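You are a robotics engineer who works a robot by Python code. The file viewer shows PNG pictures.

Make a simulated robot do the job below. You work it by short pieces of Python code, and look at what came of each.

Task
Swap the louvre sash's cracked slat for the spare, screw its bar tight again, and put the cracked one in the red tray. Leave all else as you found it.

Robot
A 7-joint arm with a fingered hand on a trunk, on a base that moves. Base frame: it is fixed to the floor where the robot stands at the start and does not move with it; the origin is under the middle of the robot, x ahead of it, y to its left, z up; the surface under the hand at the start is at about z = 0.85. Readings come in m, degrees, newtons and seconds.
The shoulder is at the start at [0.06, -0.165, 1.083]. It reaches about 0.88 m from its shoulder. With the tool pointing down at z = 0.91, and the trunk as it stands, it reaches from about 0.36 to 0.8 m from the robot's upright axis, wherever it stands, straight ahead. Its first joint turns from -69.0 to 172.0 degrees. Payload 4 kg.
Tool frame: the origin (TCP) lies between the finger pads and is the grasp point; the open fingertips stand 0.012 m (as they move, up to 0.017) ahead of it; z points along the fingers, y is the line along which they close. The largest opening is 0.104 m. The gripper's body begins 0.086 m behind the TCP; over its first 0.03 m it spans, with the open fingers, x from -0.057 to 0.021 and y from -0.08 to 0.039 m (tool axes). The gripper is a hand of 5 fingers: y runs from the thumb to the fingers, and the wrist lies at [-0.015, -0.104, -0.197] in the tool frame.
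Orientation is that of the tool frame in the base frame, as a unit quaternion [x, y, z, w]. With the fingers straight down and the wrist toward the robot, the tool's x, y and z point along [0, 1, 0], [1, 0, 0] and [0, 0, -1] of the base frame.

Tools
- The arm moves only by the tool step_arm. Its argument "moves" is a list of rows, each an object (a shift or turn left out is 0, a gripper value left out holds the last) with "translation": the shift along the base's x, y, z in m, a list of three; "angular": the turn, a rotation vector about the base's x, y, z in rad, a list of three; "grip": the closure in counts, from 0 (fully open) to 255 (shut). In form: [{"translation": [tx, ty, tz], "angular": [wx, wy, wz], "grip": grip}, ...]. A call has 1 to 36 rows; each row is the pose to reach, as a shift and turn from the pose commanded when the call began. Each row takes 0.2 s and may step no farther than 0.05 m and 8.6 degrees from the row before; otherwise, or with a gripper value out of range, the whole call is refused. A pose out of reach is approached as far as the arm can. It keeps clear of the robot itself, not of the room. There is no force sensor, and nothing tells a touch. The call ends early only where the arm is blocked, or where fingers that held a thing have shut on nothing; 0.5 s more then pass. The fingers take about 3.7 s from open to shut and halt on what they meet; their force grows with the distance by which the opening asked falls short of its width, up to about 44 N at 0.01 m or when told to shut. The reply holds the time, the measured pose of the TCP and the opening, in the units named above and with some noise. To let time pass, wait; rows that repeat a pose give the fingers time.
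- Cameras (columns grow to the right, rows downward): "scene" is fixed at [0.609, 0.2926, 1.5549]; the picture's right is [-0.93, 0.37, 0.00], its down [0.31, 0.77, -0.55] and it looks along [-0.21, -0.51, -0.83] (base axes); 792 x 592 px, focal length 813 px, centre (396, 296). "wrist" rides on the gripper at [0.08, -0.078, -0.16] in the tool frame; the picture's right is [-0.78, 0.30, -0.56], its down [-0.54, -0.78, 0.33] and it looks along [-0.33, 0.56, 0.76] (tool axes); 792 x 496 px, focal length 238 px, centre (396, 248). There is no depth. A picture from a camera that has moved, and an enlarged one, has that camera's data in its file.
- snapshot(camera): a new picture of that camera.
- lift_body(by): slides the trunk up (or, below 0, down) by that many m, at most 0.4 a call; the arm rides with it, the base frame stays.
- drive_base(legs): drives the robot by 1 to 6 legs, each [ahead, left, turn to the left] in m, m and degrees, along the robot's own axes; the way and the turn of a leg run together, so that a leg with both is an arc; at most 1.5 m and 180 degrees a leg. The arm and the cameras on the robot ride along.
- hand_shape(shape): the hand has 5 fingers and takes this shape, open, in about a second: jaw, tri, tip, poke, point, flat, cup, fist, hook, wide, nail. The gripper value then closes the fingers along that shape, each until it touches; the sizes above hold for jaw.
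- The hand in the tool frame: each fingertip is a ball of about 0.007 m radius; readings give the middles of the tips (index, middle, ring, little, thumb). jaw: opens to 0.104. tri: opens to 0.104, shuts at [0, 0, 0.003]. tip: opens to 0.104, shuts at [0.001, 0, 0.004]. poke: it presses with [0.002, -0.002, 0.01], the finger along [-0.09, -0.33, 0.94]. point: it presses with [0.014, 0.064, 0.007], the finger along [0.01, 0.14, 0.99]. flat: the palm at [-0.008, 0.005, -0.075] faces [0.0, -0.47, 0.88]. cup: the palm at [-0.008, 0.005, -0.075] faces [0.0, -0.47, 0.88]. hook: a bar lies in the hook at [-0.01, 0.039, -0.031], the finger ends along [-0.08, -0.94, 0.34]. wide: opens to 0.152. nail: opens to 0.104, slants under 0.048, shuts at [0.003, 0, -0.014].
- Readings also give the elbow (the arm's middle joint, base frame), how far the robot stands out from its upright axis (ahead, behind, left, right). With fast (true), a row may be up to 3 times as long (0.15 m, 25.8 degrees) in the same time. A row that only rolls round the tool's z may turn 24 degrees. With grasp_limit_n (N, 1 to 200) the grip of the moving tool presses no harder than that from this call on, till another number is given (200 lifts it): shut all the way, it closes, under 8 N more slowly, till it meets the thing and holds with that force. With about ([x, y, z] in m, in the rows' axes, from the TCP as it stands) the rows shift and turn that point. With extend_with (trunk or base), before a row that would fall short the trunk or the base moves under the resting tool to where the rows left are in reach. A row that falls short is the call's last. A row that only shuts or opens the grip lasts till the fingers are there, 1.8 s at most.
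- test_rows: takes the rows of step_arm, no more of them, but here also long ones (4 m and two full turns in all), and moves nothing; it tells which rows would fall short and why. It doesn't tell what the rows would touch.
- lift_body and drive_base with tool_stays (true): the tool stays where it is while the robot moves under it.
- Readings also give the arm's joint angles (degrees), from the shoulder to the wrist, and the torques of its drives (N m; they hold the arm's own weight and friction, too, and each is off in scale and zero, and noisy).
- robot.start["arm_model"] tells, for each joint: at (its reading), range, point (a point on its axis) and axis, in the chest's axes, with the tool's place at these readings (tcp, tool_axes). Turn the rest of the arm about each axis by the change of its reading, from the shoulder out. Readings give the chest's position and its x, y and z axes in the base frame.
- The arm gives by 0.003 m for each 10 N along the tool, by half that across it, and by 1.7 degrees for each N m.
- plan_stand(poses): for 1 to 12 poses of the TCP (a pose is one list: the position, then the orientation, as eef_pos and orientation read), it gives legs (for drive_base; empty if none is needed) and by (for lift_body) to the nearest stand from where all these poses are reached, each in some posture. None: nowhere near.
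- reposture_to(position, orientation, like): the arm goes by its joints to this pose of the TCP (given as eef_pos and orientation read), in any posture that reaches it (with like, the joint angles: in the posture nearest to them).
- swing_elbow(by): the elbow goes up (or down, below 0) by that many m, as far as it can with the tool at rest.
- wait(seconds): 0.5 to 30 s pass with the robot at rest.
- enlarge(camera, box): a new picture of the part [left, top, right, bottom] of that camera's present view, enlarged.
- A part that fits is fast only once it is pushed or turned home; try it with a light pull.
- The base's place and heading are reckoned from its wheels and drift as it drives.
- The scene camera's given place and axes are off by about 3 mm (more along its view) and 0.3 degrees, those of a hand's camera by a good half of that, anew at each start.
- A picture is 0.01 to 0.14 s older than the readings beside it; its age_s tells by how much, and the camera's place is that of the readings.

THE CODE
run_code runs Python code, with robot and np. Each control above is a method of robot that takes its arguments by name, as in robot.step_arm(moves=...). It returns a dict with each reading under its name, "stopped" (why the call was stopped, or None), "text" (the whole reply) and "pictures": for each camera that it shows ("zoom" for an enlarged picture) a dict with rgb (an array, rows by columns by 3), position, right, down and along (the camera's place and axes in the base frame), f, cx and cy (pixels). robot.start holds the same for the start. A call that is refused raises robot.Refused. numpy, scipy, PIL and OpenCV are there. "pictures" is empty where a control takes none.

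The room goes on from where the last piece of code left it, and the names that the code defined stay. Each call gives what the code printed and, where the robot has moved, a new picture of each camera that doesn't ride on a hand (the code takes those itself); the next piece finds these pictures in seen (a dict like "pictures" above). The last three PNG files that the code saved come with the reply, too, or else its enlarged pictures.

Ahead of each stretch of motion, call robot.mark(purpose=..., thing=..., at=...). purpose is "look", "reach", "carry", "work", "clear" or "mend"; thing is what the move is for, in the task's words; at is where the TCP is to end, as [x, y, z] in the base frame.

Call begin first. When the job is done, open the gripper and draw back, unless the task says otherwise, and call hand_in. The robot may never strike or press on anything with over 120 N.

Request:
begin()

```text
The code runs in /workdir/runs/start0.
t: 0.0
eef_pos: [0.4589, -0.2484, 1.0169]
orientation: [0.707, 0.707, 0.001, -0.001]
gripper_width: 0.1038
shape: jaw
fingertips: [[0.006, 0.0584, 0.0036], [-0.0115, 0.0592, 0.0034], [-0.0277, 0.059, -0.0001], [-0.0432, 0.0571, -0.0193], [-0.0003, -0.059, 0.0018]]
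joint angles: [-6.6, 122.2, 18.0, 126.0, 92.7, -52.9, 52.3]
joint torques: [8.29, 9.84, 6.64, -4.0, -0.53, 0.39, 0.06]
elbow: [0.0974, -0.4491, 1.2661]
trunk travel left (down, up): [-0.578, 0.332]
robot x, y, heading: [0.0014, -0.0008, 0.3]
stands out: [0.535, 0.24, 0.24, 0.535]
chest position: [0.0017, -0.0032, 1.0834]
chest axes: [[1.0, 0.0, -0.0014], [0.0, 1.0, 0.0032], [0.0014, -0.0032, 1.0]]
at 0 s; pictures: scene
```

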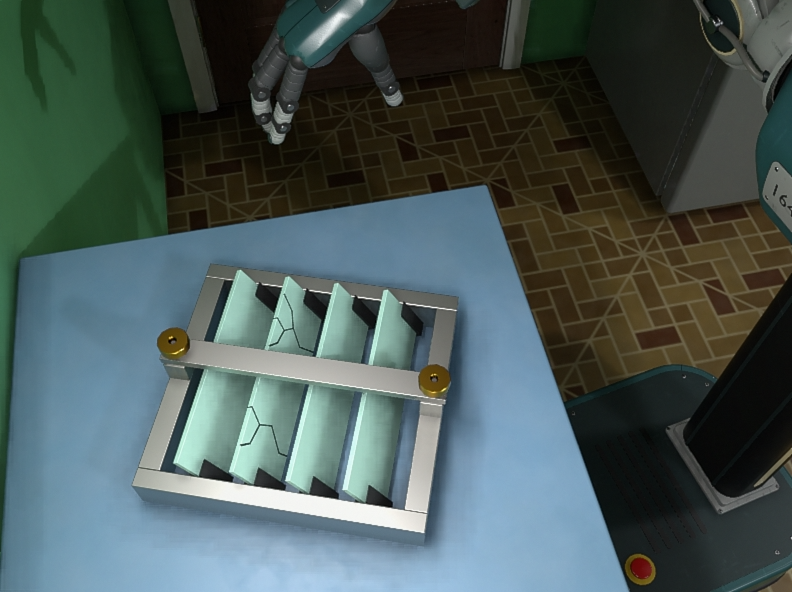

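```python
from PIL import Image
print(robot.start.keys())
print(robot.start['arm_model'])
def save(p,n): Image.fromarray(np.asarray(p['rgb']).astype(np.uint8)).save(n)
r=robot.snapshot(camera='wrist'); print(r['text'])
W0=r['pictures']['wrist']; save(W0,'w0.png')
S0=robot.start['pictures']['scene']
print({k:v for k,v in S0.items() if k!='rgb'})
print({k:v for k,v in W0.items() if k!='rgb'})
r=robot.enlarge(camera='scene',box=[110,240,490,560]); Z0=r['pictures']['zoom']; save(Z0,'z0.png')
print({k:v for k,v in Z0.items() if k!='rgb'})
```

```text
dict_keys(['stopped', 'text', 't', 'eef_pos', 'orientation', 'gripper_width', 'shape', 'fingertips', 'joint angles', 'joint torques', 'elbow', 'trunk travel left (down, up)', 'robot x, y, heading', 'stands out', 'chest position', 'chest axes', 'pictures', 'arm_model'])
{'at': [-6.55, 122.2, 17.96, 126.05, 92.67, -52.86, 52.28], 'range': [[-66.0, 170.0], [-23.0, 147.0], [-147.0, 147.0], [2.0, 144.0], [-164.0, 164.0], [-115.0, 115.0], [-172.0, 172.0]], 'point': [[0.0585, -0.0915, 0.0003], [0.0585, -0.1615, 0.0005], [0.0646, -0.2476, 0.0548], [0.0984, -0.4453, 0.1845], [0.1879, -0.3925, 0.1754], [0.3517, -0.2554, 0.1339], [0.3849, -0.2556, 0.09]], 'axis': [[0.0, -1.0, 0.0032], [-0.9936, 0.0004, 0.1128], [0.0601, -0.8445, 0.5322], [-0.2157, 0.5096, 0.833], [0.7526, 0.6302, -0.1907], [0.6315, -0.6089, 0.48], [0.603, -0.0035, -0.7977]], 'slides': [False, False, False, False, False, False, False], 'tcp': [0.4564, -0.2413, -0.0633], 'tool_axes': [[-0.0008, 1.0, -0.0049], [1.0, 0.0008, 0.0015], [0.0015, -0.0049, -1.0]]}
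taken
{'position': array([0.609 , 0.2926, 1.5549]), 'right': array([-0.9279,  0.3729,  0.    ]), 'down': array([ 0.3105,  0.7727, -0.5537]), 'along': array([-0.2065, -0.5138, -0.8327]), 'f': 813.3, 'cx': 396.0, 'cy': 296.0, 'age_s': 0.018}
{'position': array([ 0.3822, -0.1677,  1.179 ]), 'right': array([ 0.2978, -0.7752,  0.557 ]), 'down': array([-0.7758, -0.5365, -0.3319]), 'along': array([ 0.5562, -0.3333, -0.7614]), 'f': 238.4, 'cx': 396.0, 'cy': 248.0, 'age_s': 0.04}
{'position': array([0.609 , 0.2926, 1.5549]), 'right': array([-0.9279,  0.3729,  0.    ]), 'down': array([ 0.3105,  0.7727, -0.5537]), 'along': array([-0.2065, -0.5138, -0.8327]), 'f': 1504.5, 'cx': 573.6, 'cy': 103.6, 'age_s': 0.018}
at 0 s; pictures: w0.png, z0.png
```

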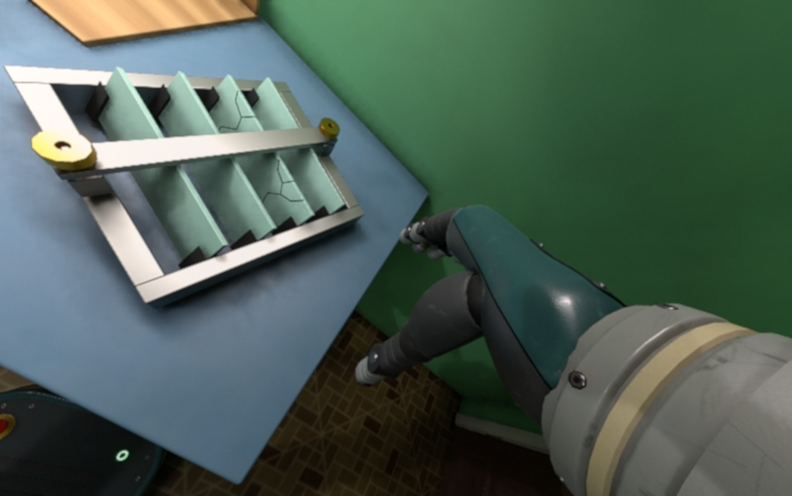

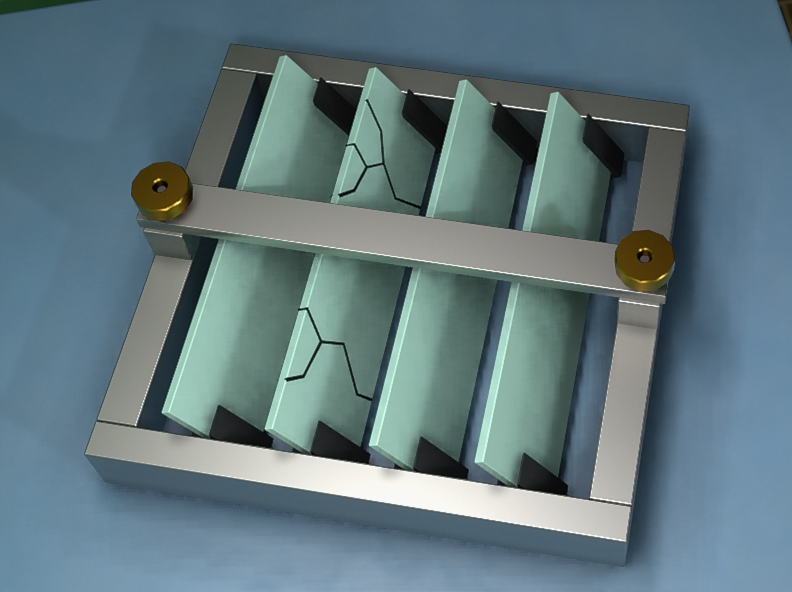

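```python
def zoom(cam,box,n):
    p=robot.enlarge(camera=cam,box=box)['pictures']['zoom']; save(p,n); return p
Za=zoom('scene',[130,305,262,404],'za.png')
Zb=zoom('scene',[370,340,502,439],'zb.png')
Zc=zoom('wrist',[0,0,264,165],'zc.png')
```

```text
at 0 s; pictures: za.png, zb.png, zc.png
```

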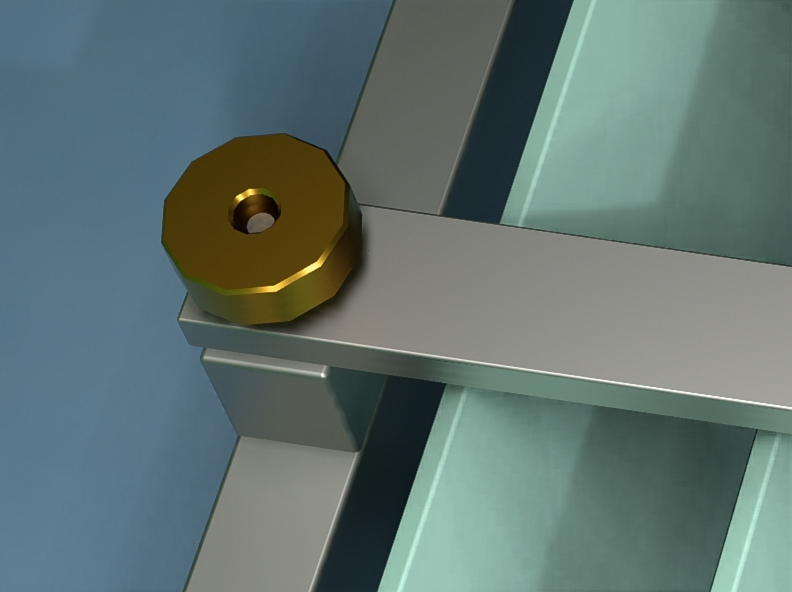

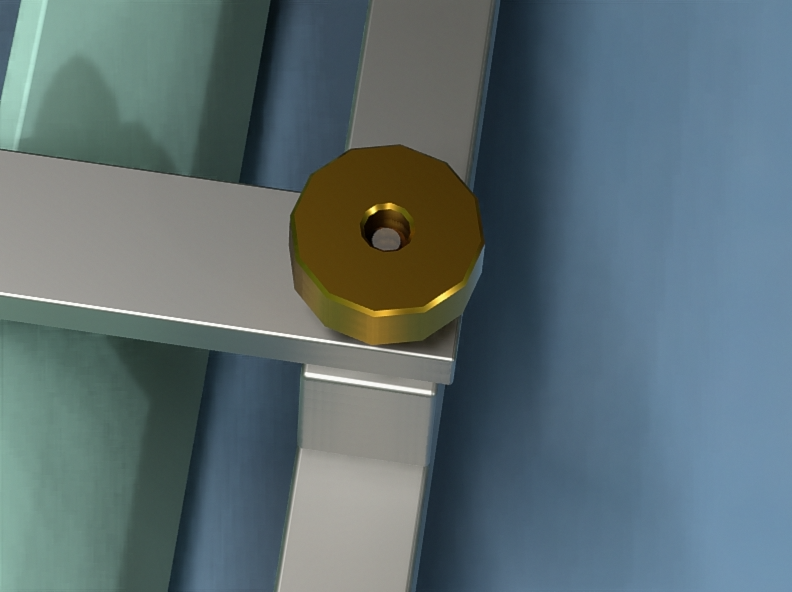

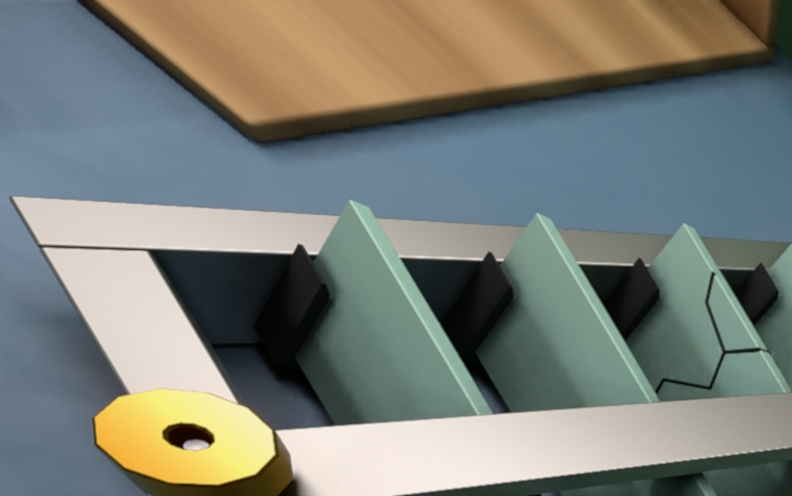

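```python
def ray(p,u,v):
    d=np.array(p['along'])+np.array(p['right'])*(u-p['cx'])/p['f']+np.array(p['down'])*(v-p['cy'])/p['f']
    return np.array(p['position']),d/np.linalg.norm(d)
def tri(*obs):
    A=np.zeros((3,3));b=np.zeros(3);R=[]
    for p,u,v in obs:
        o,d=ray(p,u,v);M=np.eye(3)-np.outer(d,d);A+=M;b+=M@o;R.append((o,M))
    x=np.linalg.solve(A,b)
    return x,[float(np.linalg.norm(M@(x-o))) for o,M in R]
def onz(p,u,v,z):
    o,d=ray(p,u,v);return o+d*(z-o[2])/d[2]
def proj(p,x):
    d=np.array(x)-np.array(p['position']);z=d@p['along']
    return np.array([p['cx']+p['f']*(d@p['right'])/z,p['cy']+p['f']*(d@p['down'])/z])
np.set_printoptions(precision=4,suppress=True,linewidth=150)
Zd=zoom('wrist',[180,60,400,198],'zd.png')
Ze=zoom('wrist',[110,160,380,329],'ze.png')
Zf=zoom('wrist',[10,110,170,210],'zf.png')
print(tri((Zb,386,226),(Zc,188,436)))
```

```text
(array([0.4603, 0.0016, 0.9401]), [0.003230038829520149, 0.003230038829520119])
at 0 s; pictures: zd.png, ze.png, zf.png
```

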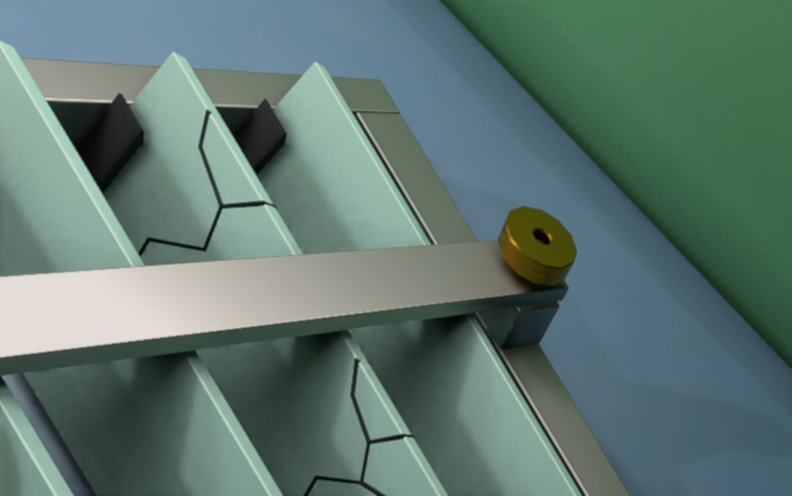

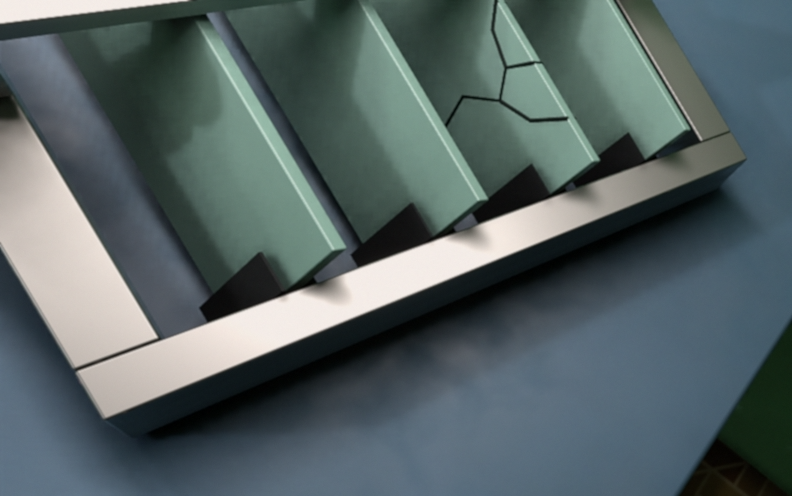

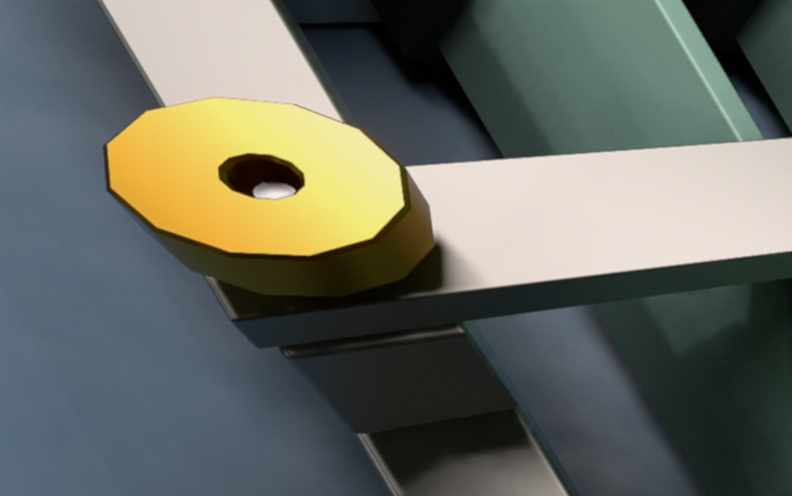

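```python
Zg=zoom('scene',[195,250,327,349],'zg.png')
Zh=zoom('scene',[120,410,318,558],'zh.png')
Zi=zoom('scene',[290,410,488,558],'zi.png')
print('nutA',tri((Zb,386,226),(Zf,261,175)))
print('nutB',tri((Za,255,209),(Zd,542,236)))
print('frame -y,near',tri((Z0,689,105),(Ze,106,418)))
print('frame -y,far',tri((Z0,230,44),(Ze,746,159)))
print('frame +y,near',tri((Z0,627,541),(Zc,11,197)))
print('frame +y,far',tri((Z0,85,455),(Zd,380,79)))
print('table corner',tri((S0,487,184),(W0,240,484)))
print('table corner2',tri((S0,20,258),(W0,429,192)))
```

```text
nutA (array([0.4604, 0.0016, 0.9402]), [0.0032589066397170933, 0.003258906639717042])
nutB (array([ 0.6567, -0.1173,  0.9428]), [0.0022516784750313793, 0.002251678475031434])
frame -y,near (array([ 0.3921, -0.0941,  0.8924]), [0.003954998086196564, 0.003954998086196513])
frame -y,far (array([ 0.6046, -0.2211,  0.8967]), [0.0023246908980108423, 0.0023246908980106965])
frame +y,near (array([0.5124, 0.1069, 0.8915]), [0.003324559671958403, 0.0033245596719584775])
frame +y,far (array([ 0.7259, -0.022 ,  0.8938]), [0.002698575915650766, 0.002698575915650716])
table corner (array([ 0.2855, -0.2468,  0.8509]), [0.005074618194235017, 0.0050746181942349115])
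table corner2 (array([ 0.7885, -0.3306,  0.8614]), [0.0018123465438994414, 0.001812346543899381])
at 0 s; pictures: zg.png, zh.png, zi.png
```

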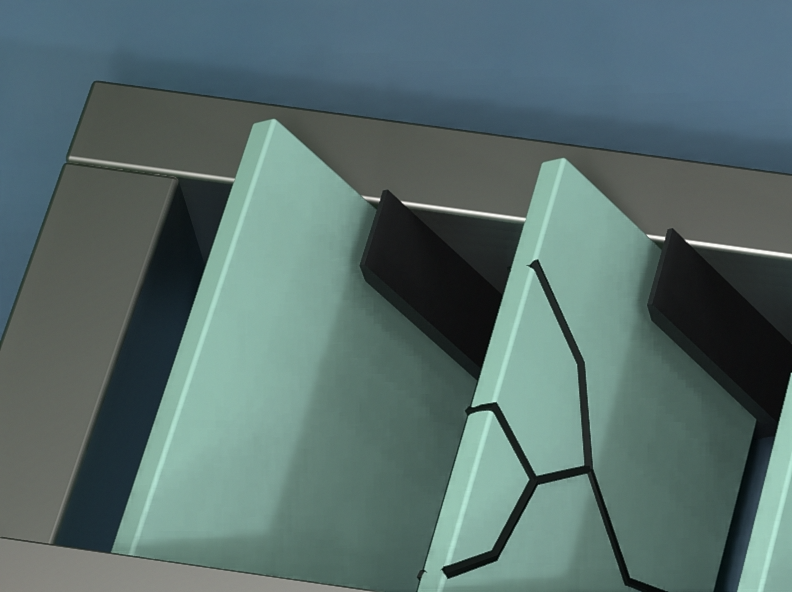

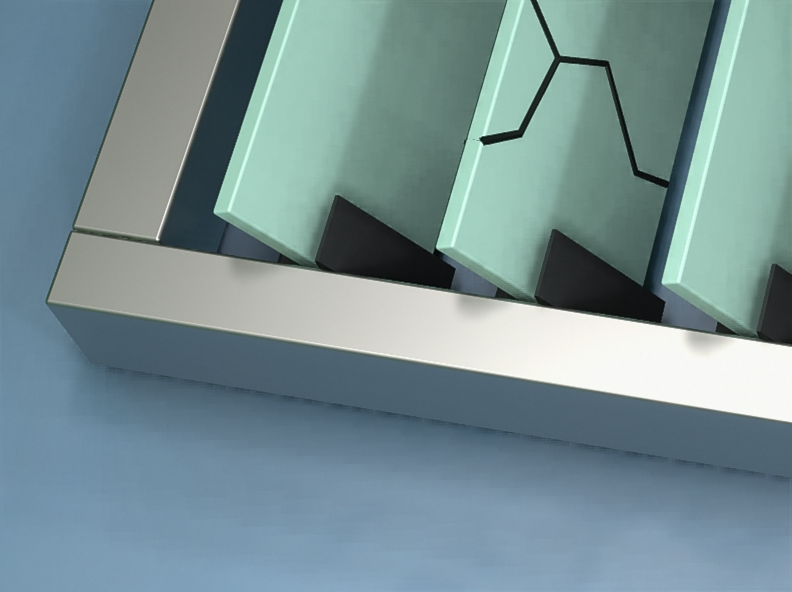

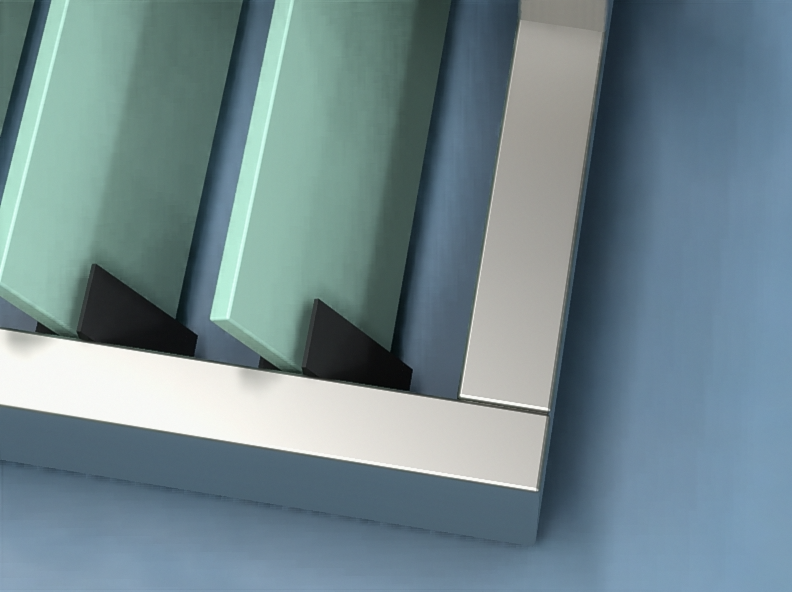

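```python
from scipy.spatial.transform import Rotation as Rot
from PIL import ImageDraw
st=robot.start
R0=Rot.from_quat(st['orientation']);P0=np.array(st['eef_pos'])
tips=[P0+R0.apply(t) for t in st['fingertips']]
def overlay(p,pts,n,rad=None,lines=()):
    im=Image.fromarray(np.asarray(p['rgb']).astype(np.uint8));d=ImageDraw.Draw(im)
    for x in pts:
        u,v=proj(p,x); rr=3 if rad is None else rad*p['f']/((np.array(x)-p['position'])@p['along'])
        d.ellipse([u-rr,v-rr,u+rr,v+rr],outline=(255,0,0))
    for a,b in lines:
        d.line([tuple(proj(p,a)),tuple(proj(p,b))],fill=(255,0,0))
    im.save(n)
Zt=zoom('scene',[230,20,428,168],'zt.png'); overlay(Zt,tips,'zt.png',0.007)
Zu=zoom('wrist',[260,200,580,400],'zu.png'); overlay(Zu,tips,'zu.png',0.007)
print(st['text'])
import inspect
print([m for m in dir(robot) if not m.startswith('_')])
r=robot.snapshot(camera='wrist');print(r.keys()); print({k:v for k,v in r['pictures']['wrist'].items() if k!='rgb'})
```

```text
t: 0.0
eef_pos: [0.4589, -0.2484, 1.0169]
orientation: [0.707, 0.707, 0.001, -0.001]
gripper_width: 0.1038
shape: jaw
fingertips: [[0.006, 0.0584, 0.0036], [-0.0115, 0.0592, 0.0034], [-0.0277, 0.059, -0.0001], [-0.0432, 0.0571, -0.0193], [-0.0003, -0.059, 0.0018]]
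joint angles: [-6.6, 122.2, 18.0, 126.0, 92.7, -52.9, 52.3]
joint torques: [8.29, 9.84, 6.64, -4.0, -0.53, 0.39, 0.06]
elbow: [0.0974, -0.4491, 1.2661]
trunk travel left (down, up): [-0.578, 0.332]
robot x, y, heading: [0.0014, -0.0008, 0.3]
stands out: [0.535, 0.24, 0.24, 0.535]
chest position: [0.0017, -0.0032, 1.0834]
chest axes: [[1.0, 0.0, -0.0014], [0.0, 1.0, 0.0032], [0.0014, -0.0032, 1.0]]
['Refused', 'start']
dict_keys(['stopped', 'text', 'taken', 'pictures'])
{'position': array([ 0.3822, -0.1677,  1.179 ]), 'right': array([ 0.2978, -0.7752,  0.557 ]), 'down': array([-0.7758, -0.5365, -0.3319]), 'along': array([ 0.5562, -0.3333, -0.7614]), 'f': 238.4, 'cx': 396.0, 'cy': 248.0, 'age_s': 0.04}
at 0 s; pictures: zt.png, zu.png
```

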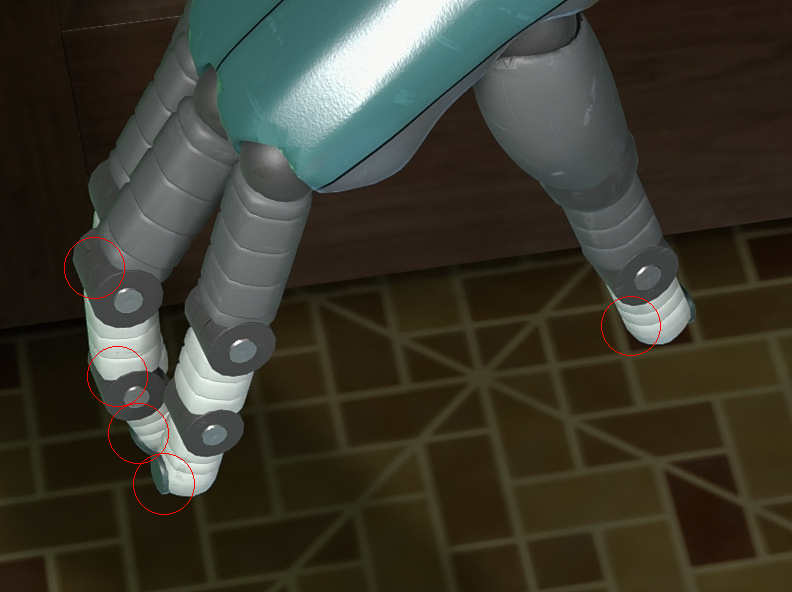

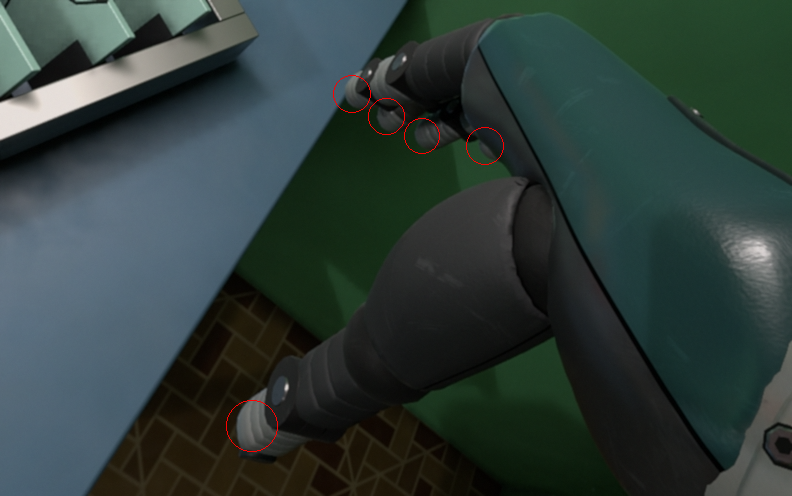

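```python
Rd=Rot.from_matrix(np.array([[0,1,0],[1,0,0],[0,0,-1]]).T)
def Ry(psi): return Rot.from_euler('z',psi,degrees=True)*Rd
def test(poses,P=P0,R=R0):
    rows=[{'translation':(np.array(p)-P).tolist(),'angular':(r*R.inv()).as_rotvec().tolist()} for p,r in poses]
    return robot.test_rows(moves=rows)
A=np.array([0.463,0,0.937]);B=np.array([0.66,-0.119,0.937])
for N in (A,B):
  for s in (1,-1):
    poses=[(N+[0,0,0.05],Ry(0)),(N,Ry(0))]+[(N,Ry(s*a)) for a in range(15,181,15)]
    r=test(poses);print(N,s,r['text'],'\n')
print(r.keys())
```

```text
[0.463 0.    0.937] 1 would fall short: row 2, 11, 12, 13, 14 (row 2: joint 1, 2 at its end (1 is at the shoulder); short by 0.031 m and 0.0 degrees; another posture of the arm reaches the last pose; with extend_with the robot looks for a place from which the rows are in reach)
fingertips at the last pose, as now bent (base frame): [[0.404, -0.004, 0.935], [0.403, 0.013, 0.934], [0.403, 0.03, 0.938], [0.405, 0.045, 0.957], [0.521, 0.002, 0.936]] 

[0.463 0.    0.937] -1 would fall short: row 2, 3, 4, 5, 6, 7, 8, 9, 10, 11, 12, 13, 14 (row 2: joint 1, 2 at its end (1 is at the shoulder); short by 0.031 m and 0.0 degrees; another posture of the arm reaches the last pose; with extend_with the robot looks for a place from which the rows are in reach)
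fingertips at the last pose, as now bent (base frame): [[0.404, -0.004, 0.935], [0.403, 0.013, 0.934], [0.403, 0.03, 0.938], [0.405, 0.045, 0.957], [0.521, 0.002, 0.936]] 

[ 0.66  -0.119  0.937] 1 would fall short: row 7, 8, 9, 10, 11, 12, 13, 14 (row 7: joint 1, 2 at its end (1 is at the shoulder); short by 0.001 m and 11.0 degrees; no clear posture reaches the last pose from here; it does with the base 0.1 m ahead and 0.0 to the left; it does with the tool turned by [0.0, -30.0, 0.0] degrees about the base axes; with extend_with the robot looks for a place from which the rows are in reach)
fingertips at the last pose, as now bent (base frame): [[0.601, -0.123, 0.935], [0.6, -0.106, 0.934], [0.6, -0.089, 0.938], [0.602, -0.074, 0.957], [0.718, -0.117, 0.936]] 

[ 0.66  -0.119  0.937] -1 would fall short: row 4, 5, 6, 7, 8, 9, 10, 11, 12, 13, 14 (row 4: joint 1, 2 at its end (1 is at the shoulder); short by 0.003 m and 17.0 degrees; no clear posture reaches the last pose from here; it does with the base 0.1 m ahead and 0.0 to the left; it does with the tool turned by [0.0, -30.0, 0.0] degrees about the base axes; with extend_with the robot looks for a place from which the rows are in reach)
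fingertips at the last pose, as now bent (base frame): [[0.601, -0.123, 0.935], [0.6, -0.106, 0.934], [0.6, -0.089, 0.938], [0.602, -0.074, 0.957], [0.718, -0.117, 0.936]] 

dict_keys(['stopped', 'text', 'would fall short', 'fingertips at the last pose, as now bent (base frame)', 'pictures'])
at 0 s; pictures: scene
```

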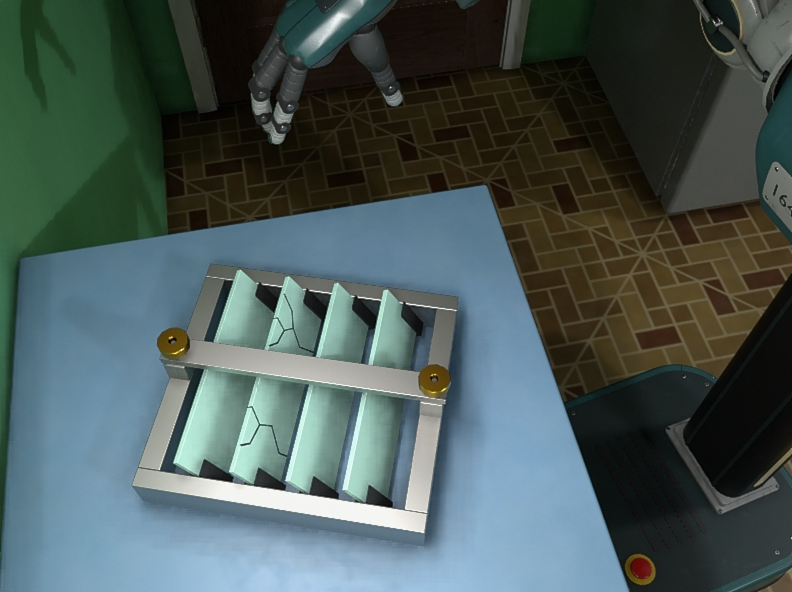

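```python
AM=st['arm_model'];q0=np.radians(AM['at']);PT=np.array(AM['point']);AX=np.array(AM['axis']);AX/=np.linalg.norm(AX,axis=1)[:,None]
RNG=np.radians(AM['range']);TCP0=np.array(AM['tcp']);TA0=Rot.from_matrix(np.array(AM['tool_axes']).T).as_matrix()
def rodr(a,t):
    K=np.array([[0,-a[2],a[1]],[a[2],0,-a[0]],[-a[1],a[0],0]]);return np.eye(3)+np.sin(t)*K+(1-np.cos(t))*K@K
def fk(q):
    R=np.eye(3);t=np.zeros(3);pts=[];axs=[]
    for i in range(7):
        p=R@PT[i]+t;a=R@AX[i];pts.append(p);axs.append(a)
        M=rodr(a,q[i]-q0[i]);R=M@R;t=M@(t-p)+p
    x=R@TCP0+t;pts=np.array(pts);axs=np.array(axs)
    J=np.vstack([np.cross(axs,x-pts).T,axs.T])
    return x,R@TA0,J,pts
def ik(q,x,Rm,it=60,center=0.02,marg=np.radians(3)):
    q=q.copy();mid=RNG.mean(1);half=(RNG[:,1]-RNG[:,0])/2
    for k in range(it):
        p,R,J,_=fk(q);e=np.r_[x-p,0.3*Rot.from_matrix(Rm@R.T).as_rotvec()];J=J.copy();J[3:]*=0.3
        Ji=J.T@np.linalg.inv(J@J.T+1e-4*np.eye(6))
        g=-((q-mid)/half)**5*center*5 if k<it-8 else np.zeros(7)
        dq=Ji@e+(np.eye(7)-Ji@J)@g
        m=np.abs(dq).max()
        if m>0.3:dq*=0.3/m
        q=np.clip(q+dq,RNG[:,0]+marg,RNG[:,1]-marg)
    p,R,J,pts=fk(q)
    return q,np.linalg.norm(x-p)+0.3*np.linalg.norm(Rot.from_matrix(Rm@R.T).as_rotvec()),pts
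CH=np.array(st['chest position'])
for lift in (0,0.1,0.2,0.3):
  for nm,N in (('A',A),('B',B)):
    ch=CH+[0,0,lift];q=q0.copy()
    for s in np.linspace(0,1,10):
        q,e,pts=ik(q,(P0+[0,0,lift])*(1-s)+N*s-ch,Ry(30*s).as_matrix(),it=20)
    out={}
    for sg in (1,-1):
        qq=q.copy()
        for a in range(30,30+sg*200,sg*10):
            qq,e,pts=ik(qq,N-ch,Ry(a).as_matrix(),it=20)
            if e>0.001:break
            out[a]=(np.degrees(qq).round(0),pts[3]+ch)
    ks=sorted(out)
    print(lift,nm,ks[:1],ks[-1:])
    for k in ks[::4]:print('    ',k,*out[k])
```

```text
0 A [] []
0 B [] []
0.1 A [] []
0.1 B [] []
0.2 A [] []
0.2 B [] []
0.3 A [] []
0.3 B [] []
at 0 s; pictures: none, as the robot has not moved
```

```python
print(fk(q0)[:2],P0-CH,Ry(0).as_matrix())
q,e,pts=ik(q0,P0-CH,Ry(0).as_matrix());print(np.degrees(q),e)
q,e,pts=ik(q0,A-CH,Ry(30).as_matrix(),it=200);print(np.degrees(q),e)
rng=np.random.default_rng(0)
for nm,N in (('A',A),('B',B)):
  for k in range(25):
    q,e,pts=ik(rng.uniform(RNG[:,0],RNG[:,1]),N-CH-[0,0,0.15],Ry(30).as_matrix(),it=150)
    if e<0.001:print(nm,np.degrees(q).round(0),round(e,4),pts[3]+CH+[0,0,0.15])
```

```text
(array([ 0.4564, -0.2413, -0.0633]), array([[-0.0008,  1.    ,  0.0015],
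       [ 1.    ,  0.0008, -0.0049],
       [-0.0049,  0.0015, -1.    ]])) [ 0.4572 -0.2452 -0.0665] [[ 0.  1.  0.]
 [ 1.  0.  0.]
 [ 0.  0. -1.]]
[-10.6855 116.0617  24.3066 125.8297  89.5706 -58.7584  51.8303] 1.2846639983265398e-16
[-51.4806 144.      56.8379 125.4032  74.4973 -45.5583  67.8051] 0.0035887538420614797
A [  77.   42.  -95.  123. -138.   63. -118.] 0.0 [ 0.3195 -0.3774  1.1747]
A [  79.   42.  -97.  123. -138.   62. -117.] 0.0 [ 0.3214 -0.3769  1.1811]
A [  78.   42.  -96.  123. -138.   63. -117.] 0.0 [ 0.3208 -0.3771  1.179 ]
A [  80.   42.  -99.  123. -138.   61. -116.] 0.0 [ 0.3231 -0.3762  1.1875]
A [ 39.  32. -52. 123.  34. -84.  35.] 0.0 [ 0.2559 -0.3347  1.0129]
A [ 70.  42. -87. 123.  42. -67.  58.] 0.0 [ 0.3106 -0.378   1.1455]
A [  79.   42.  -97.  123. -138.   62. -117.] 0.0 [ 0.321  -0.377   1.1798]
A [  77.   42.  -95.  123. -138.   63. -118.] 0.0 [ 0.319  -0.3775  1.1728]
A [  81.   42. -100.  123. -137.   61. -115.] 0.0 [ 0.324  -0.3757  1.1908]
B [  41.   15.  -16.   81. -146.   82.  166.] 0.0 [ 0.2932 -0.2487  1.0001]
B [  41.   15.  -16.   81. -146.   82.  166.] 0.0 [ 0.2932 -0.2487  1.0001]
B [  41.   15.  -16.   81. -146.   82.  166.] 0.0 [ 0.2932 -0.2488  1.0001]
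B [ 72.  41. -79.  81.  70. -50.  12.] 0.0 [ 0.3186 -0.3726  1.1563]
B [ 71.  41. -78.  81.  69. -51.  12.] 0.0 [ 0.3179 -0.372   1.1528]
B [  86.   41. -101.   81. -101.   40. -163.] 0.0 [ 0.3292 -0.3724  1.2111]
B [  41.   15.  -16.   81. -146.   82.  166.] 0.0 [ 0.2932 -0.2488  1.0001]
B [ 71.  41. -77.  81.  69. -52.  12.] 0.0 [ 0.3172 -0.3714  1.1491]
at 0 s; pictures: none, as the robot has not moved
```

```python
qs=np.radians([80,42,-95,110,50,-60,40])
for lift in (0,0.1,0.2,0.3):
  for nm,N in (('A',A),('B',B)):
    ch=CH+[0,0,lift]
    q,e,pts=ik(qs,N-ch,Ry(30).as_matrix(),it=80)
    out={}
    for sg in (1,-1):
        qq=q.copy()
        for a in range(30,30+sg*200,sg*10):
            qq,e,pts=ik(qq,N-ch,Ry(a).as_matrix(),it=30)
            if e>0.001:break
            out[a]=(np.degrees(qq).round(0),pts[3]+ch)
    ks=sorted(out)
    print(lift,nm,ks[:1],ks[-1:])
    for k in ks[::3]:print('    ',k,*out[k])
```

```text
0 A [-100] [190]
     -100 [ 126.    1. -126.   91.  124.  -97.  169.] [ 0.3406 -0.1527  1.2769]
     -70 [ 125.    7. -118.  104.  104.  -96.  153.] [ 0.3451 -0.1899  1.2689]
     -40 [ 119.   17. -110.  116.   84.  -95.  133.] [ 0.3527 -0.2472  1.2376]
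     -10 [108.  29. -98. 124.  67. -91. 105.] [ 0.3521 -0.3146  1.1751]
     20 [ 95.  40. -86. 126.  64. -79.  69.] [ 0.3324 -0.3674  1.1121]
     50 [ 90.  45. -80. 121.  78. -65.  29.] [ 0.3134 -0.3925  1.0873]
     80 [ 84.  43. -73. 111.  99. -67. -14.] [ 0.3195 -0.3844  1.0613]
     110 [ 81.  36. -69.  99. 112. -81. -48.] [ 0.3432 -0.3502  1.0457]
     140 [ 86.  28. -75.  87. 122. -96. -76.] [ 0.3682 -0.3089  1.0662]
     170 [  94.   20.  -88.   79.  129. -106. -105.] [ 0.3848 -0.2649  1.1086]
0 B [-100] [110]
     -100 [ 103.    6. -112.   46.   87. -111.  132.] [ 0.3928 -0.1843  1.1549]
     -70 [ 104.   18. -106.   68.   74. -102.  116.] [ 0.3814 -0.2491  1.1596]
     -40 [ 98.  29. -94.  83.  60. -93.  92.] [ 0.3655 -0.3098  1.126 ]
     -10 [ 90.  37. -82.  89.  58. -80.  63.] [ 0.3439 -0.3531  1.0896]
     20 [ 87.  41. -77.  86.  71. -67.  26.] [ 0.3284 -0.3744  1.0743]
     50 [ 83.  39. -69.  75.  91. -69. -17.] [ 0.3347 -0.3649  1.0593]
     80 [ 83.  31. -64.  56. 103. -84. -56.] [ 0.3611 -0.322   1.0572]
     110 [  90.   15.  -67.   25.  107. -105.  -94.] [ 0.3931 -0.2363  1.0906]
0.1 A [-80] [220]
     -80 [ 109.    5. -119.   99.   97.  -97.  167.] [ 0.3849 -0.1788  1.2857]
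     -50 [ 102.   14. -111.  112.   74. -100.  147.] [ 0.3882 -0.2289  1.2494]
     -20 [  90.   26. -100.  122.   52.  -98.  116.] [ 0.375  -0.2948  1.1838]
     10 [ 77.  37. -86. 126.  43. -86.  80.] [ 0.3379 -0.3523  1.1231]
     40 [ 75.  44. -82. 124.  55. -65.  43.] [ 0.3093 -0.3878  1.1194]
     70 [ 73.  45. -78. 115.  80. -58.  -2.] [ 0.3037 -0.392   1.1128]
     100 [ 70.  39. -72. 103. 100. -70. -43.] [ 0.3204 -0.3657  1.0951]
     130 [ 73.  31. -74.  91. 111. -86. -73.] [ 0.3492 -0.3246  1.1006]
     160 [  81.   23.  -85.   81.  118.  -98. -100.] [ 0.377  -0.2804  1.1361]
     190 [  89.   15.  -97.   77.  120. -106. -127.] [ 0.3932 -0.2358  1.1753]
     220 [  95.   10. -105.   79.  115. -109. -151.] [ 0.3979 -0.2029  1.2065]
0.1 B [-110] [110]
     -110 [  90.    3. -105.   35.   79. -110.  139.] [ 0.4008 -0.1639  1.1784]
     -80 [  90.   15. -101.   62.   66. -103.  125.] [ 0.3938 -0.2332  1.1835]
     -50 [ 84.  25. -89.  79.  49. -96. 102.] [ 0.3741 -0.2927  1.151 ]
     -20 [ 77.  34. -79.  88.  44. -82.  74.] [ 0.3461 -0.3387  1.1209]
     10 [ 74.  40. -75.  88.  55. -64.  41.] [ 0.3244 -0.3689  1.1167]
     40 [ 74.  41. -73.  80.  79. -57.  -4.] [ 0.3214 -0.3722  1.1154]
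     70 [ 72.  34. -63.  63.  96. -71. -48.] [ 0.3414 -0.3383  1.1014]
     100 [ 77.  21. -63.  38. 102. -91. -85.] [ 0.3771 -0.2727  1.1211]
0.2 A [-80] [220]
     -80 [  85.    9. -111.   94.   76. -105.  168.] [ 0.3976 -0.1968  1.2505]
     -50 [  75.   17. -101.  106.   49. -109.  141.] [ 0.38   -0.2439  1.1975]
     -20 [  58.   26.  -84.  116.   24. -104.  102.] [ 0.3284 -0.2972  1.1211]
     10 [ 54.  35. -80. 121.  25. -82.  72.] [ 0.2966 -0.3462  1.1192]
     40 [ 58.  43. -81. 118.  41. -59.  40.] [ 0.2862 -0.3807  1.1487]
     70 [ 60.  43. -80. 109.  71. -50.  -7.] [ 0.2886 -0.384   1.1585]
     100 [ 59.  38. -74.  98.  93. -64. -50.] [ 0.3045 -0.3572  1.1452]
     130 [ 62.  29. -74.  85. 103. -82. -80.] [ 0.3341 -0.3143  1.1475]
     160 [  70.   21.  -85.   75.  109.  -94. -106.] [ 0.3667 -0.2687  1.1778]
     190 [  78.   13.  -97.   71.  110. -101. -131.] [ 0.3875 -0.2241  1.2107]
     220 [  83.    8. -106.   74.  105. -105. -154.] [ 0.3964 -0.1924  1.2372]
0.2 B [-110] [100]
     -110 [  75.   -3.  -83.   21.   51. -105.  133.] [ 0.388  -0.1267  1.1997]
     -80 [  71.   12.  -81.   55.   40. -103.  120.] [ 0.3793 -0.2176  1.1772]
     -50 [ 65.  22. -74.  73.  30. -94.  98.] [ 0.3543 -0.2743  1.1518]
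     -20 [ 61.  31. -71.  82.  31. -77.  72.] [ 0.3283 -0.322   1.1447]
     10 [ 62.  37. -73.  83.  46. -57.  40.] [ 0.3134 -0.3555  1.1594]
     40 [ 64.  38. -73.  74.  76. -48.  -8.] [ 0.315  -0.3593  1.1689]
     70 [ 63.  30. -62.  57.  93. -65. -56.] [ 0.3339 -0.3207  1.1545]
     100 [ 70.  15. -58.  26.  96. -87. -97.] [ 0.3764 -0.2389  1.1813]
0.3 A [-80] [220]
     -80 [  13.  -19.  -26.   84.  -49. -111.   96.] [ 0.1519 -0.0486  1.0772]
     -50 [  18.    2.  -47.   96.  -24. -108.   87.] [ 0.1769 -0.1637  1.064 ]
     -20 [ 29.  21. -65. 105.  -2. -95.  83.] [ 0.2264 -0.2685  1.1053]
     10 [ 37.  32. -74. 110.  11. -73.  66.] [ 0.2434 -0.3301  1.1492]
     40 [ 46.  39. -81. 107.  30. -50.  38.] [ 0.2611 -0.3646  1.195 ]
     70 [ 52.  40. -84.  99.  66. -41. -13.] [ 0.2781 -0.3664  1.217 ]
     100 [ 51.  34. -76.  87.  90. -57. -60.] [ 0.2907 -0.3371  1.2018]
     130 [ 53.  25. -74.  74.  96. -78. -90.] [ 0.3174 -0.2901  1.1991]
     160 [  60.   16.  -84.   64.   99.  -91. -115.] [ 0.35   -0.2414  1.2222]
     190 [  66.    9.  -96.   59.   99.  -98. -139.] [ 0.3702 -0.1971  1.2467]
     220 [  71.    4. -106.   62.   94. -101. -159.] [ 0.3798 -0.17    1.2663]
0.3 B [-90] [80]
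     -90 [ 60.  -4. -54.  25.  11. -93. 117.] [ 0.3584 -0.127   1.2237]
     -60 [ 51.  11. -59.  55.  11. -89.  99.] [ 0.3303 -0.211   1.1817]
     -30 [ 49.  21. -63.  69.  16. -74.  78.] [ 0.3101 -0.2728  1.1792]
     0 [ 51.  30. -68.  73.  30. -54.  51.] [ 0.301  -0.3181  1.1982]
     30 [ 57.  33. -76.  66.  64. -37.   5.] [ 0.3103 -0.3353  1.2279]
     60 [ 55.  26. -63.  50.  90. -52. -55.] [ 0.3217 -0.301   1.2135]
at 0 s; pictures: none, as the robot has not moved
```

```python
for psi in (-60,-30,0):
    qt,e,pts=ik(qs,A+[0,0,0.085]-CH,Ry(psi).as_matrix(),it=80)
    print(psi,np.degrees(qt).round(),e)
    for s in np.linspace(0,1,7):
        x,R,J,pts=fk(q0*(1-s)+qt*s);print('   ',x+CH,R[:,2],pts[3]+CH)
# nut vertices (outer chamfer edge) from the scene zooms
vA=[(399,144),(447,160),(478,197),(485,243),(466,286),(427,314),(377,317),(329,301),(297,264),(290,216),(309,173),(349,148)]
vB=[(286,133),(328,150),(351,187),(349,231),(322,268),(277,292),(226,295),(183,277),(162,241),(165,200),(193,161),(238,137)]
for Z,v in ((Zb,vA),(Za,vB)):
    X=np.array([onz(Z,*p,0.94) for p in v]);c=X.mean(0);d=X-c
    ang=np.degrees(np.arctan2(d[:,1],d[:,0]))
    print(c,np.linalg.norm(d,axis=1),ang%30)
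```

```text
-60 [ 134.   11. -114.  104.  106.  -98.  138.] 9.580678903269227e-16
    [ 0.4581 -0.2445  1.0201] [ 0.0015 -0.0049 -1.    ] [ 0.1001 -0.4485  1.2679]
    [ 0.4492 -0.2945  1.0067] [ 0.0376  0.4273 -0.9033] [ 0.0563 -0.4951  1.1662]
    [ 0.4633 -0.2426  0.979 ] [-0.0061  0.7482 -0.6634] [ 0.0983 -0.5027  1.0678]
    [ 0.4752 -0.1272  0.9789] [-0.1896  0.8446 -0.5007] [ 0.1997 -0.4709  1.0311]
    [ 0.4578 -0.0161  0.99  ] [-0.3672  0.7299 -0.5765] [ 0.3017 -0.4048  1.0798]
    [0.4405 0.0317 0.9902] [-0.3338  0.4396 -0.8339] [ 0.3467 -0.3141  1.1916]
    [ 0.463 -0.     1.022] [ 0.  0. -1.] [ 0.3082 -0.2103  1.3129]
-30 [ 128.   22. -105.  115.   90.  -93.  117.] 5.811506543175485e-16
    [ 0.4581 -0.2445  1.0201] [ 0.0015 -0.0049 -1.    ] [ 0.1001 -0.4485  1.2679]
    [ 0.4476 -0.2949  1.0109] [ 0.0473  0.3292 -0.9431] [ 0.0546 -0.4923  1.1767]
    [ 0.4579 -0.2574  0.9857] [ 0.0265  0.6104 -0.7917] [ 0.0843 -0.5044  1.0842]
    [ 0.4729 -0.1603  0.9826] [-0.1074  0.7281 -0.677 ] [ 0.1709 -0.4838  1.0401]
    [ 0.4667 -0.0556  0.9953] [-0.2527  0.647  -0.7194] [ 0.2687 -0.4336  1.0696]
    [0.4519 0.006  1.0022] [-0.243   0.3871 -0.8894] [ 0.3277 -0.3602  1.1628]
    [ 0.463 -0.     1.022] [ 0.  0. -1.] [ 0.3167 -0.2717  1.2809]
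0 [118.  33. -94. 121.  79. -87.  89.] 3.342813152758419e-16
    [ 0.4581 -0.2445  1.0201] [ 0.0015 -0.0049 -1.    ] [ 0.1001 -0.4485  1.2679]
    [ 0.4477 -0.2957  1.0145] [ 0.0537  0.2314 -0.9714] [ 0.0547 -0.4889  1.188 ]
    [ 0.4543 -0.2747  0.9918] [ 0.054   0.4537 -0.8895] [ 0.0709 -0.5046  1.1027]
    [ 0.4711 -0.1987  0.9842] [-0.0261  0.5742 -0.8183] [ 0.1389 -0.4944  1.0503]
    [ 0.4758 -0.1035  0.9955] [-0.1311  0.5363 -0.8338] [ 0.228  -0.4597  1.0554]
    [ 0.4658 -0.0281  1.009 ] [-0.1467  0.3315 -0.932 ] [ 0.2996 -0.4043  1.1194]
    [ 0.463 -0.     1.022] [-0. -0. -1.] [ 0.3224 -0.3335  1.2209]
[0.4574 0.0036 0.94  ] [0.014  0.0143 0.0141 0.0139 0.014  0.0143 0.0139 0.0142 0.0141 0.014  0.0143 0.0142] [29.9631  0.0945  0.0928 29.3519 28.5395 29.3092  0.3843  0.9136  0.8949 29.08   28.464  29.6535]
[ 0.6556 -0.1161  0.94  ] [0.0141 0.0141 0.0139 0.0142 0.0142 0.014  0.0138 0.014  0.0139 0.014  0.0141 0.014 ] [29.0022 29.07   27.2884 26.3495 28.1357 28.7095 28.1778 27.5301 27.3554 28.4142 28.12   28.0265]
at 0 s; pictures: none, as the robot has not moved
```

```python
LOG=[]
def show(r):
    LOG.append(r)
    R=Rot.from_quat(r['orientation']);y=R.apply([0,1,0]);z=R.apply([0,0,1])
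    print('t',r['t'],'pos',r['eef_pos'],'psi %.1f'%np.degrees(np.arctan2(y[1],y[0])),'z',z,'w',r['gripper_width'],'stopped',r['stopped'])
    print('  q',r['joint angles'],'tau',r['joint torques'],'elbow',r['elbow'],'chest',r['chest position'])
robot.mark(purpose='reach',thing='near nut of the bar',at=[0.463,0.0,0.937])
r=robot.hand_shape(shape='tri');show(r);print(r['fingertips'])
r=robot.reposture_to(position=[0.463,0.0,1.035],orientation=Ry(-20).as_quat().tolist(),like=[120,27,-100,118,82,-90,108]);show(r)
print(r['text'])
W1=robot.snapshot(camera='wrist')['pictures']['wrist'];save(W1,'w1.png')
```

```text
t 0.9 pos [0.4592, -0.2483, 1.0173] psi 0.0 z [ 0.      0.0028 -1.    ] w 0.1023 stopped None
  q [-6.7, 122.3, 18.1, 125.9, 92.9, -52.9, 52.2] tau [8.12, 9.91, 6.67, -4.07, -0.49, 0.41, 0.05] elbow [0.101, -0.4485, 1.2689] chest [0.0017, -0.0032, 1.0834]
[[0.009, 0.0584, 0.0029], [-0.0093, 0.0587, 0.0038], [-0.0259, -0.0081, -0.0517], [-0.0365, -0.0079, -0.0559], [-0.0003, -0.059, 0.0018]]
t 6.4 pos [0.4625, 0.0009, 1.0357] psi -20.2 z [ 0.0028 -0.0005 -1.    ] w 0.1023 stopped None
  q [122.5, 25.7, -95.9, 116.4, 84.6, -96.8, 107.2] tau [15.09, 0.02, 6.89, -3.12, -0.7, -0.35, 0.08] elbow [0.3261, -0.2959, 1.2507] chest [0.003, -0.0025, 1.0826]
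t: 6.4
eef_pos: [0.4625, 0.0009, 1.0357]
orientation: [0.82, 0.572, 0.001, 0.001]
gripper_width: 0.1023
shape: tri
fingertips: [[0.009, 0.0584, 0.0029], [-0.0093, 0.0587, 0.0038], [-0.0249, -0.0067, -0.0543], [-0.0365, -0.0087, -0.0617], [0.0005, -0.0597, 0.002]]
joint angles: [122.5, 25.7, -95.9, 116.4, 84.6, -96.8, 107.2]
joint torques: [15.09, 0.02, 6.89, -3.12, -0.7, -0.35, 0.08]
elbow: [0.3261, -0.2959, 1.2507]
trunk travel left (down, up): [-0.578, 0.332]
robot x, y, heading: [0.0014, -0.0008, 0.3]
stands out: [0.534, 0.24, 0.24, 0.359]
chest position: [0.003, -0.0025, 1.0826]
chest axes: [[1.0, 0.0, -0.0024], [0.0, 1.0, 0.0016], [0.0024, -0.0016, 1.0]]
at 6 s; pictures: scene, w1.png
```

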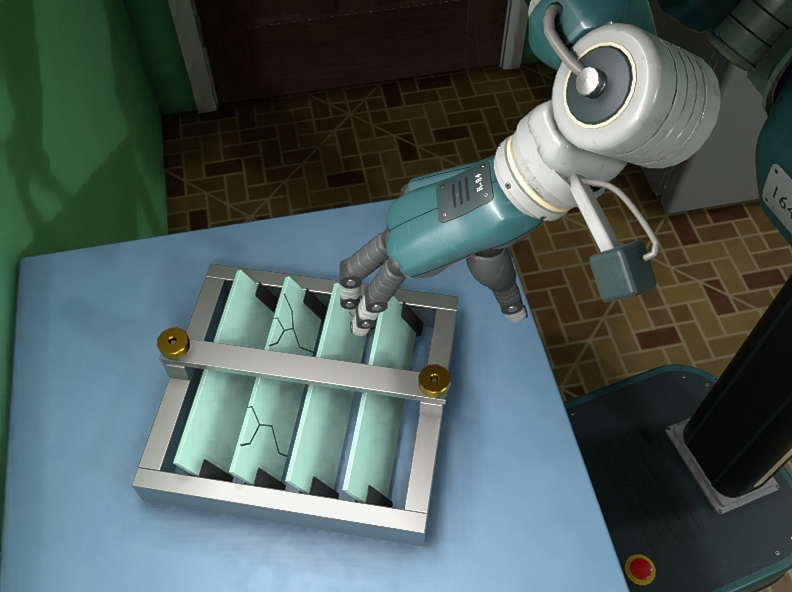

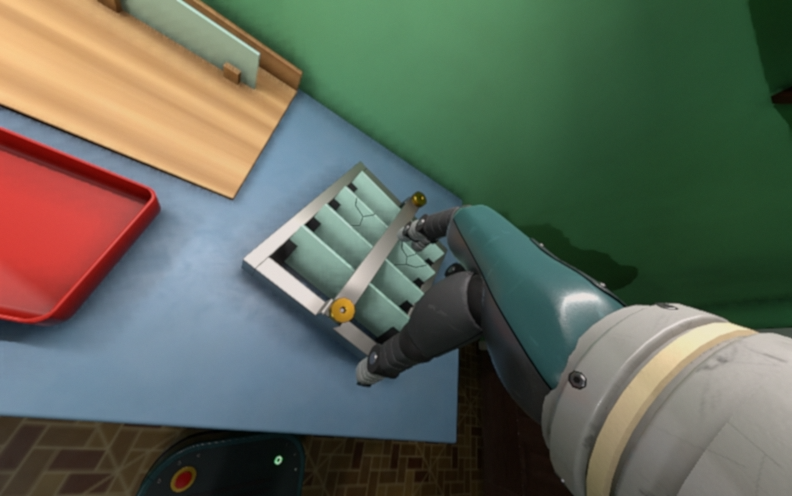

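```python
Y1=zoom('wrist',[230,230,390,330],'y1.png')
Y2=zoom('wrist',[310,150,470,250],'y2.png')
Y3=zoom('wrist',[80,0,320,150],'y3.png')
```

```text
at 6 s; pictures: y1.png, y2.png, y3.png
```

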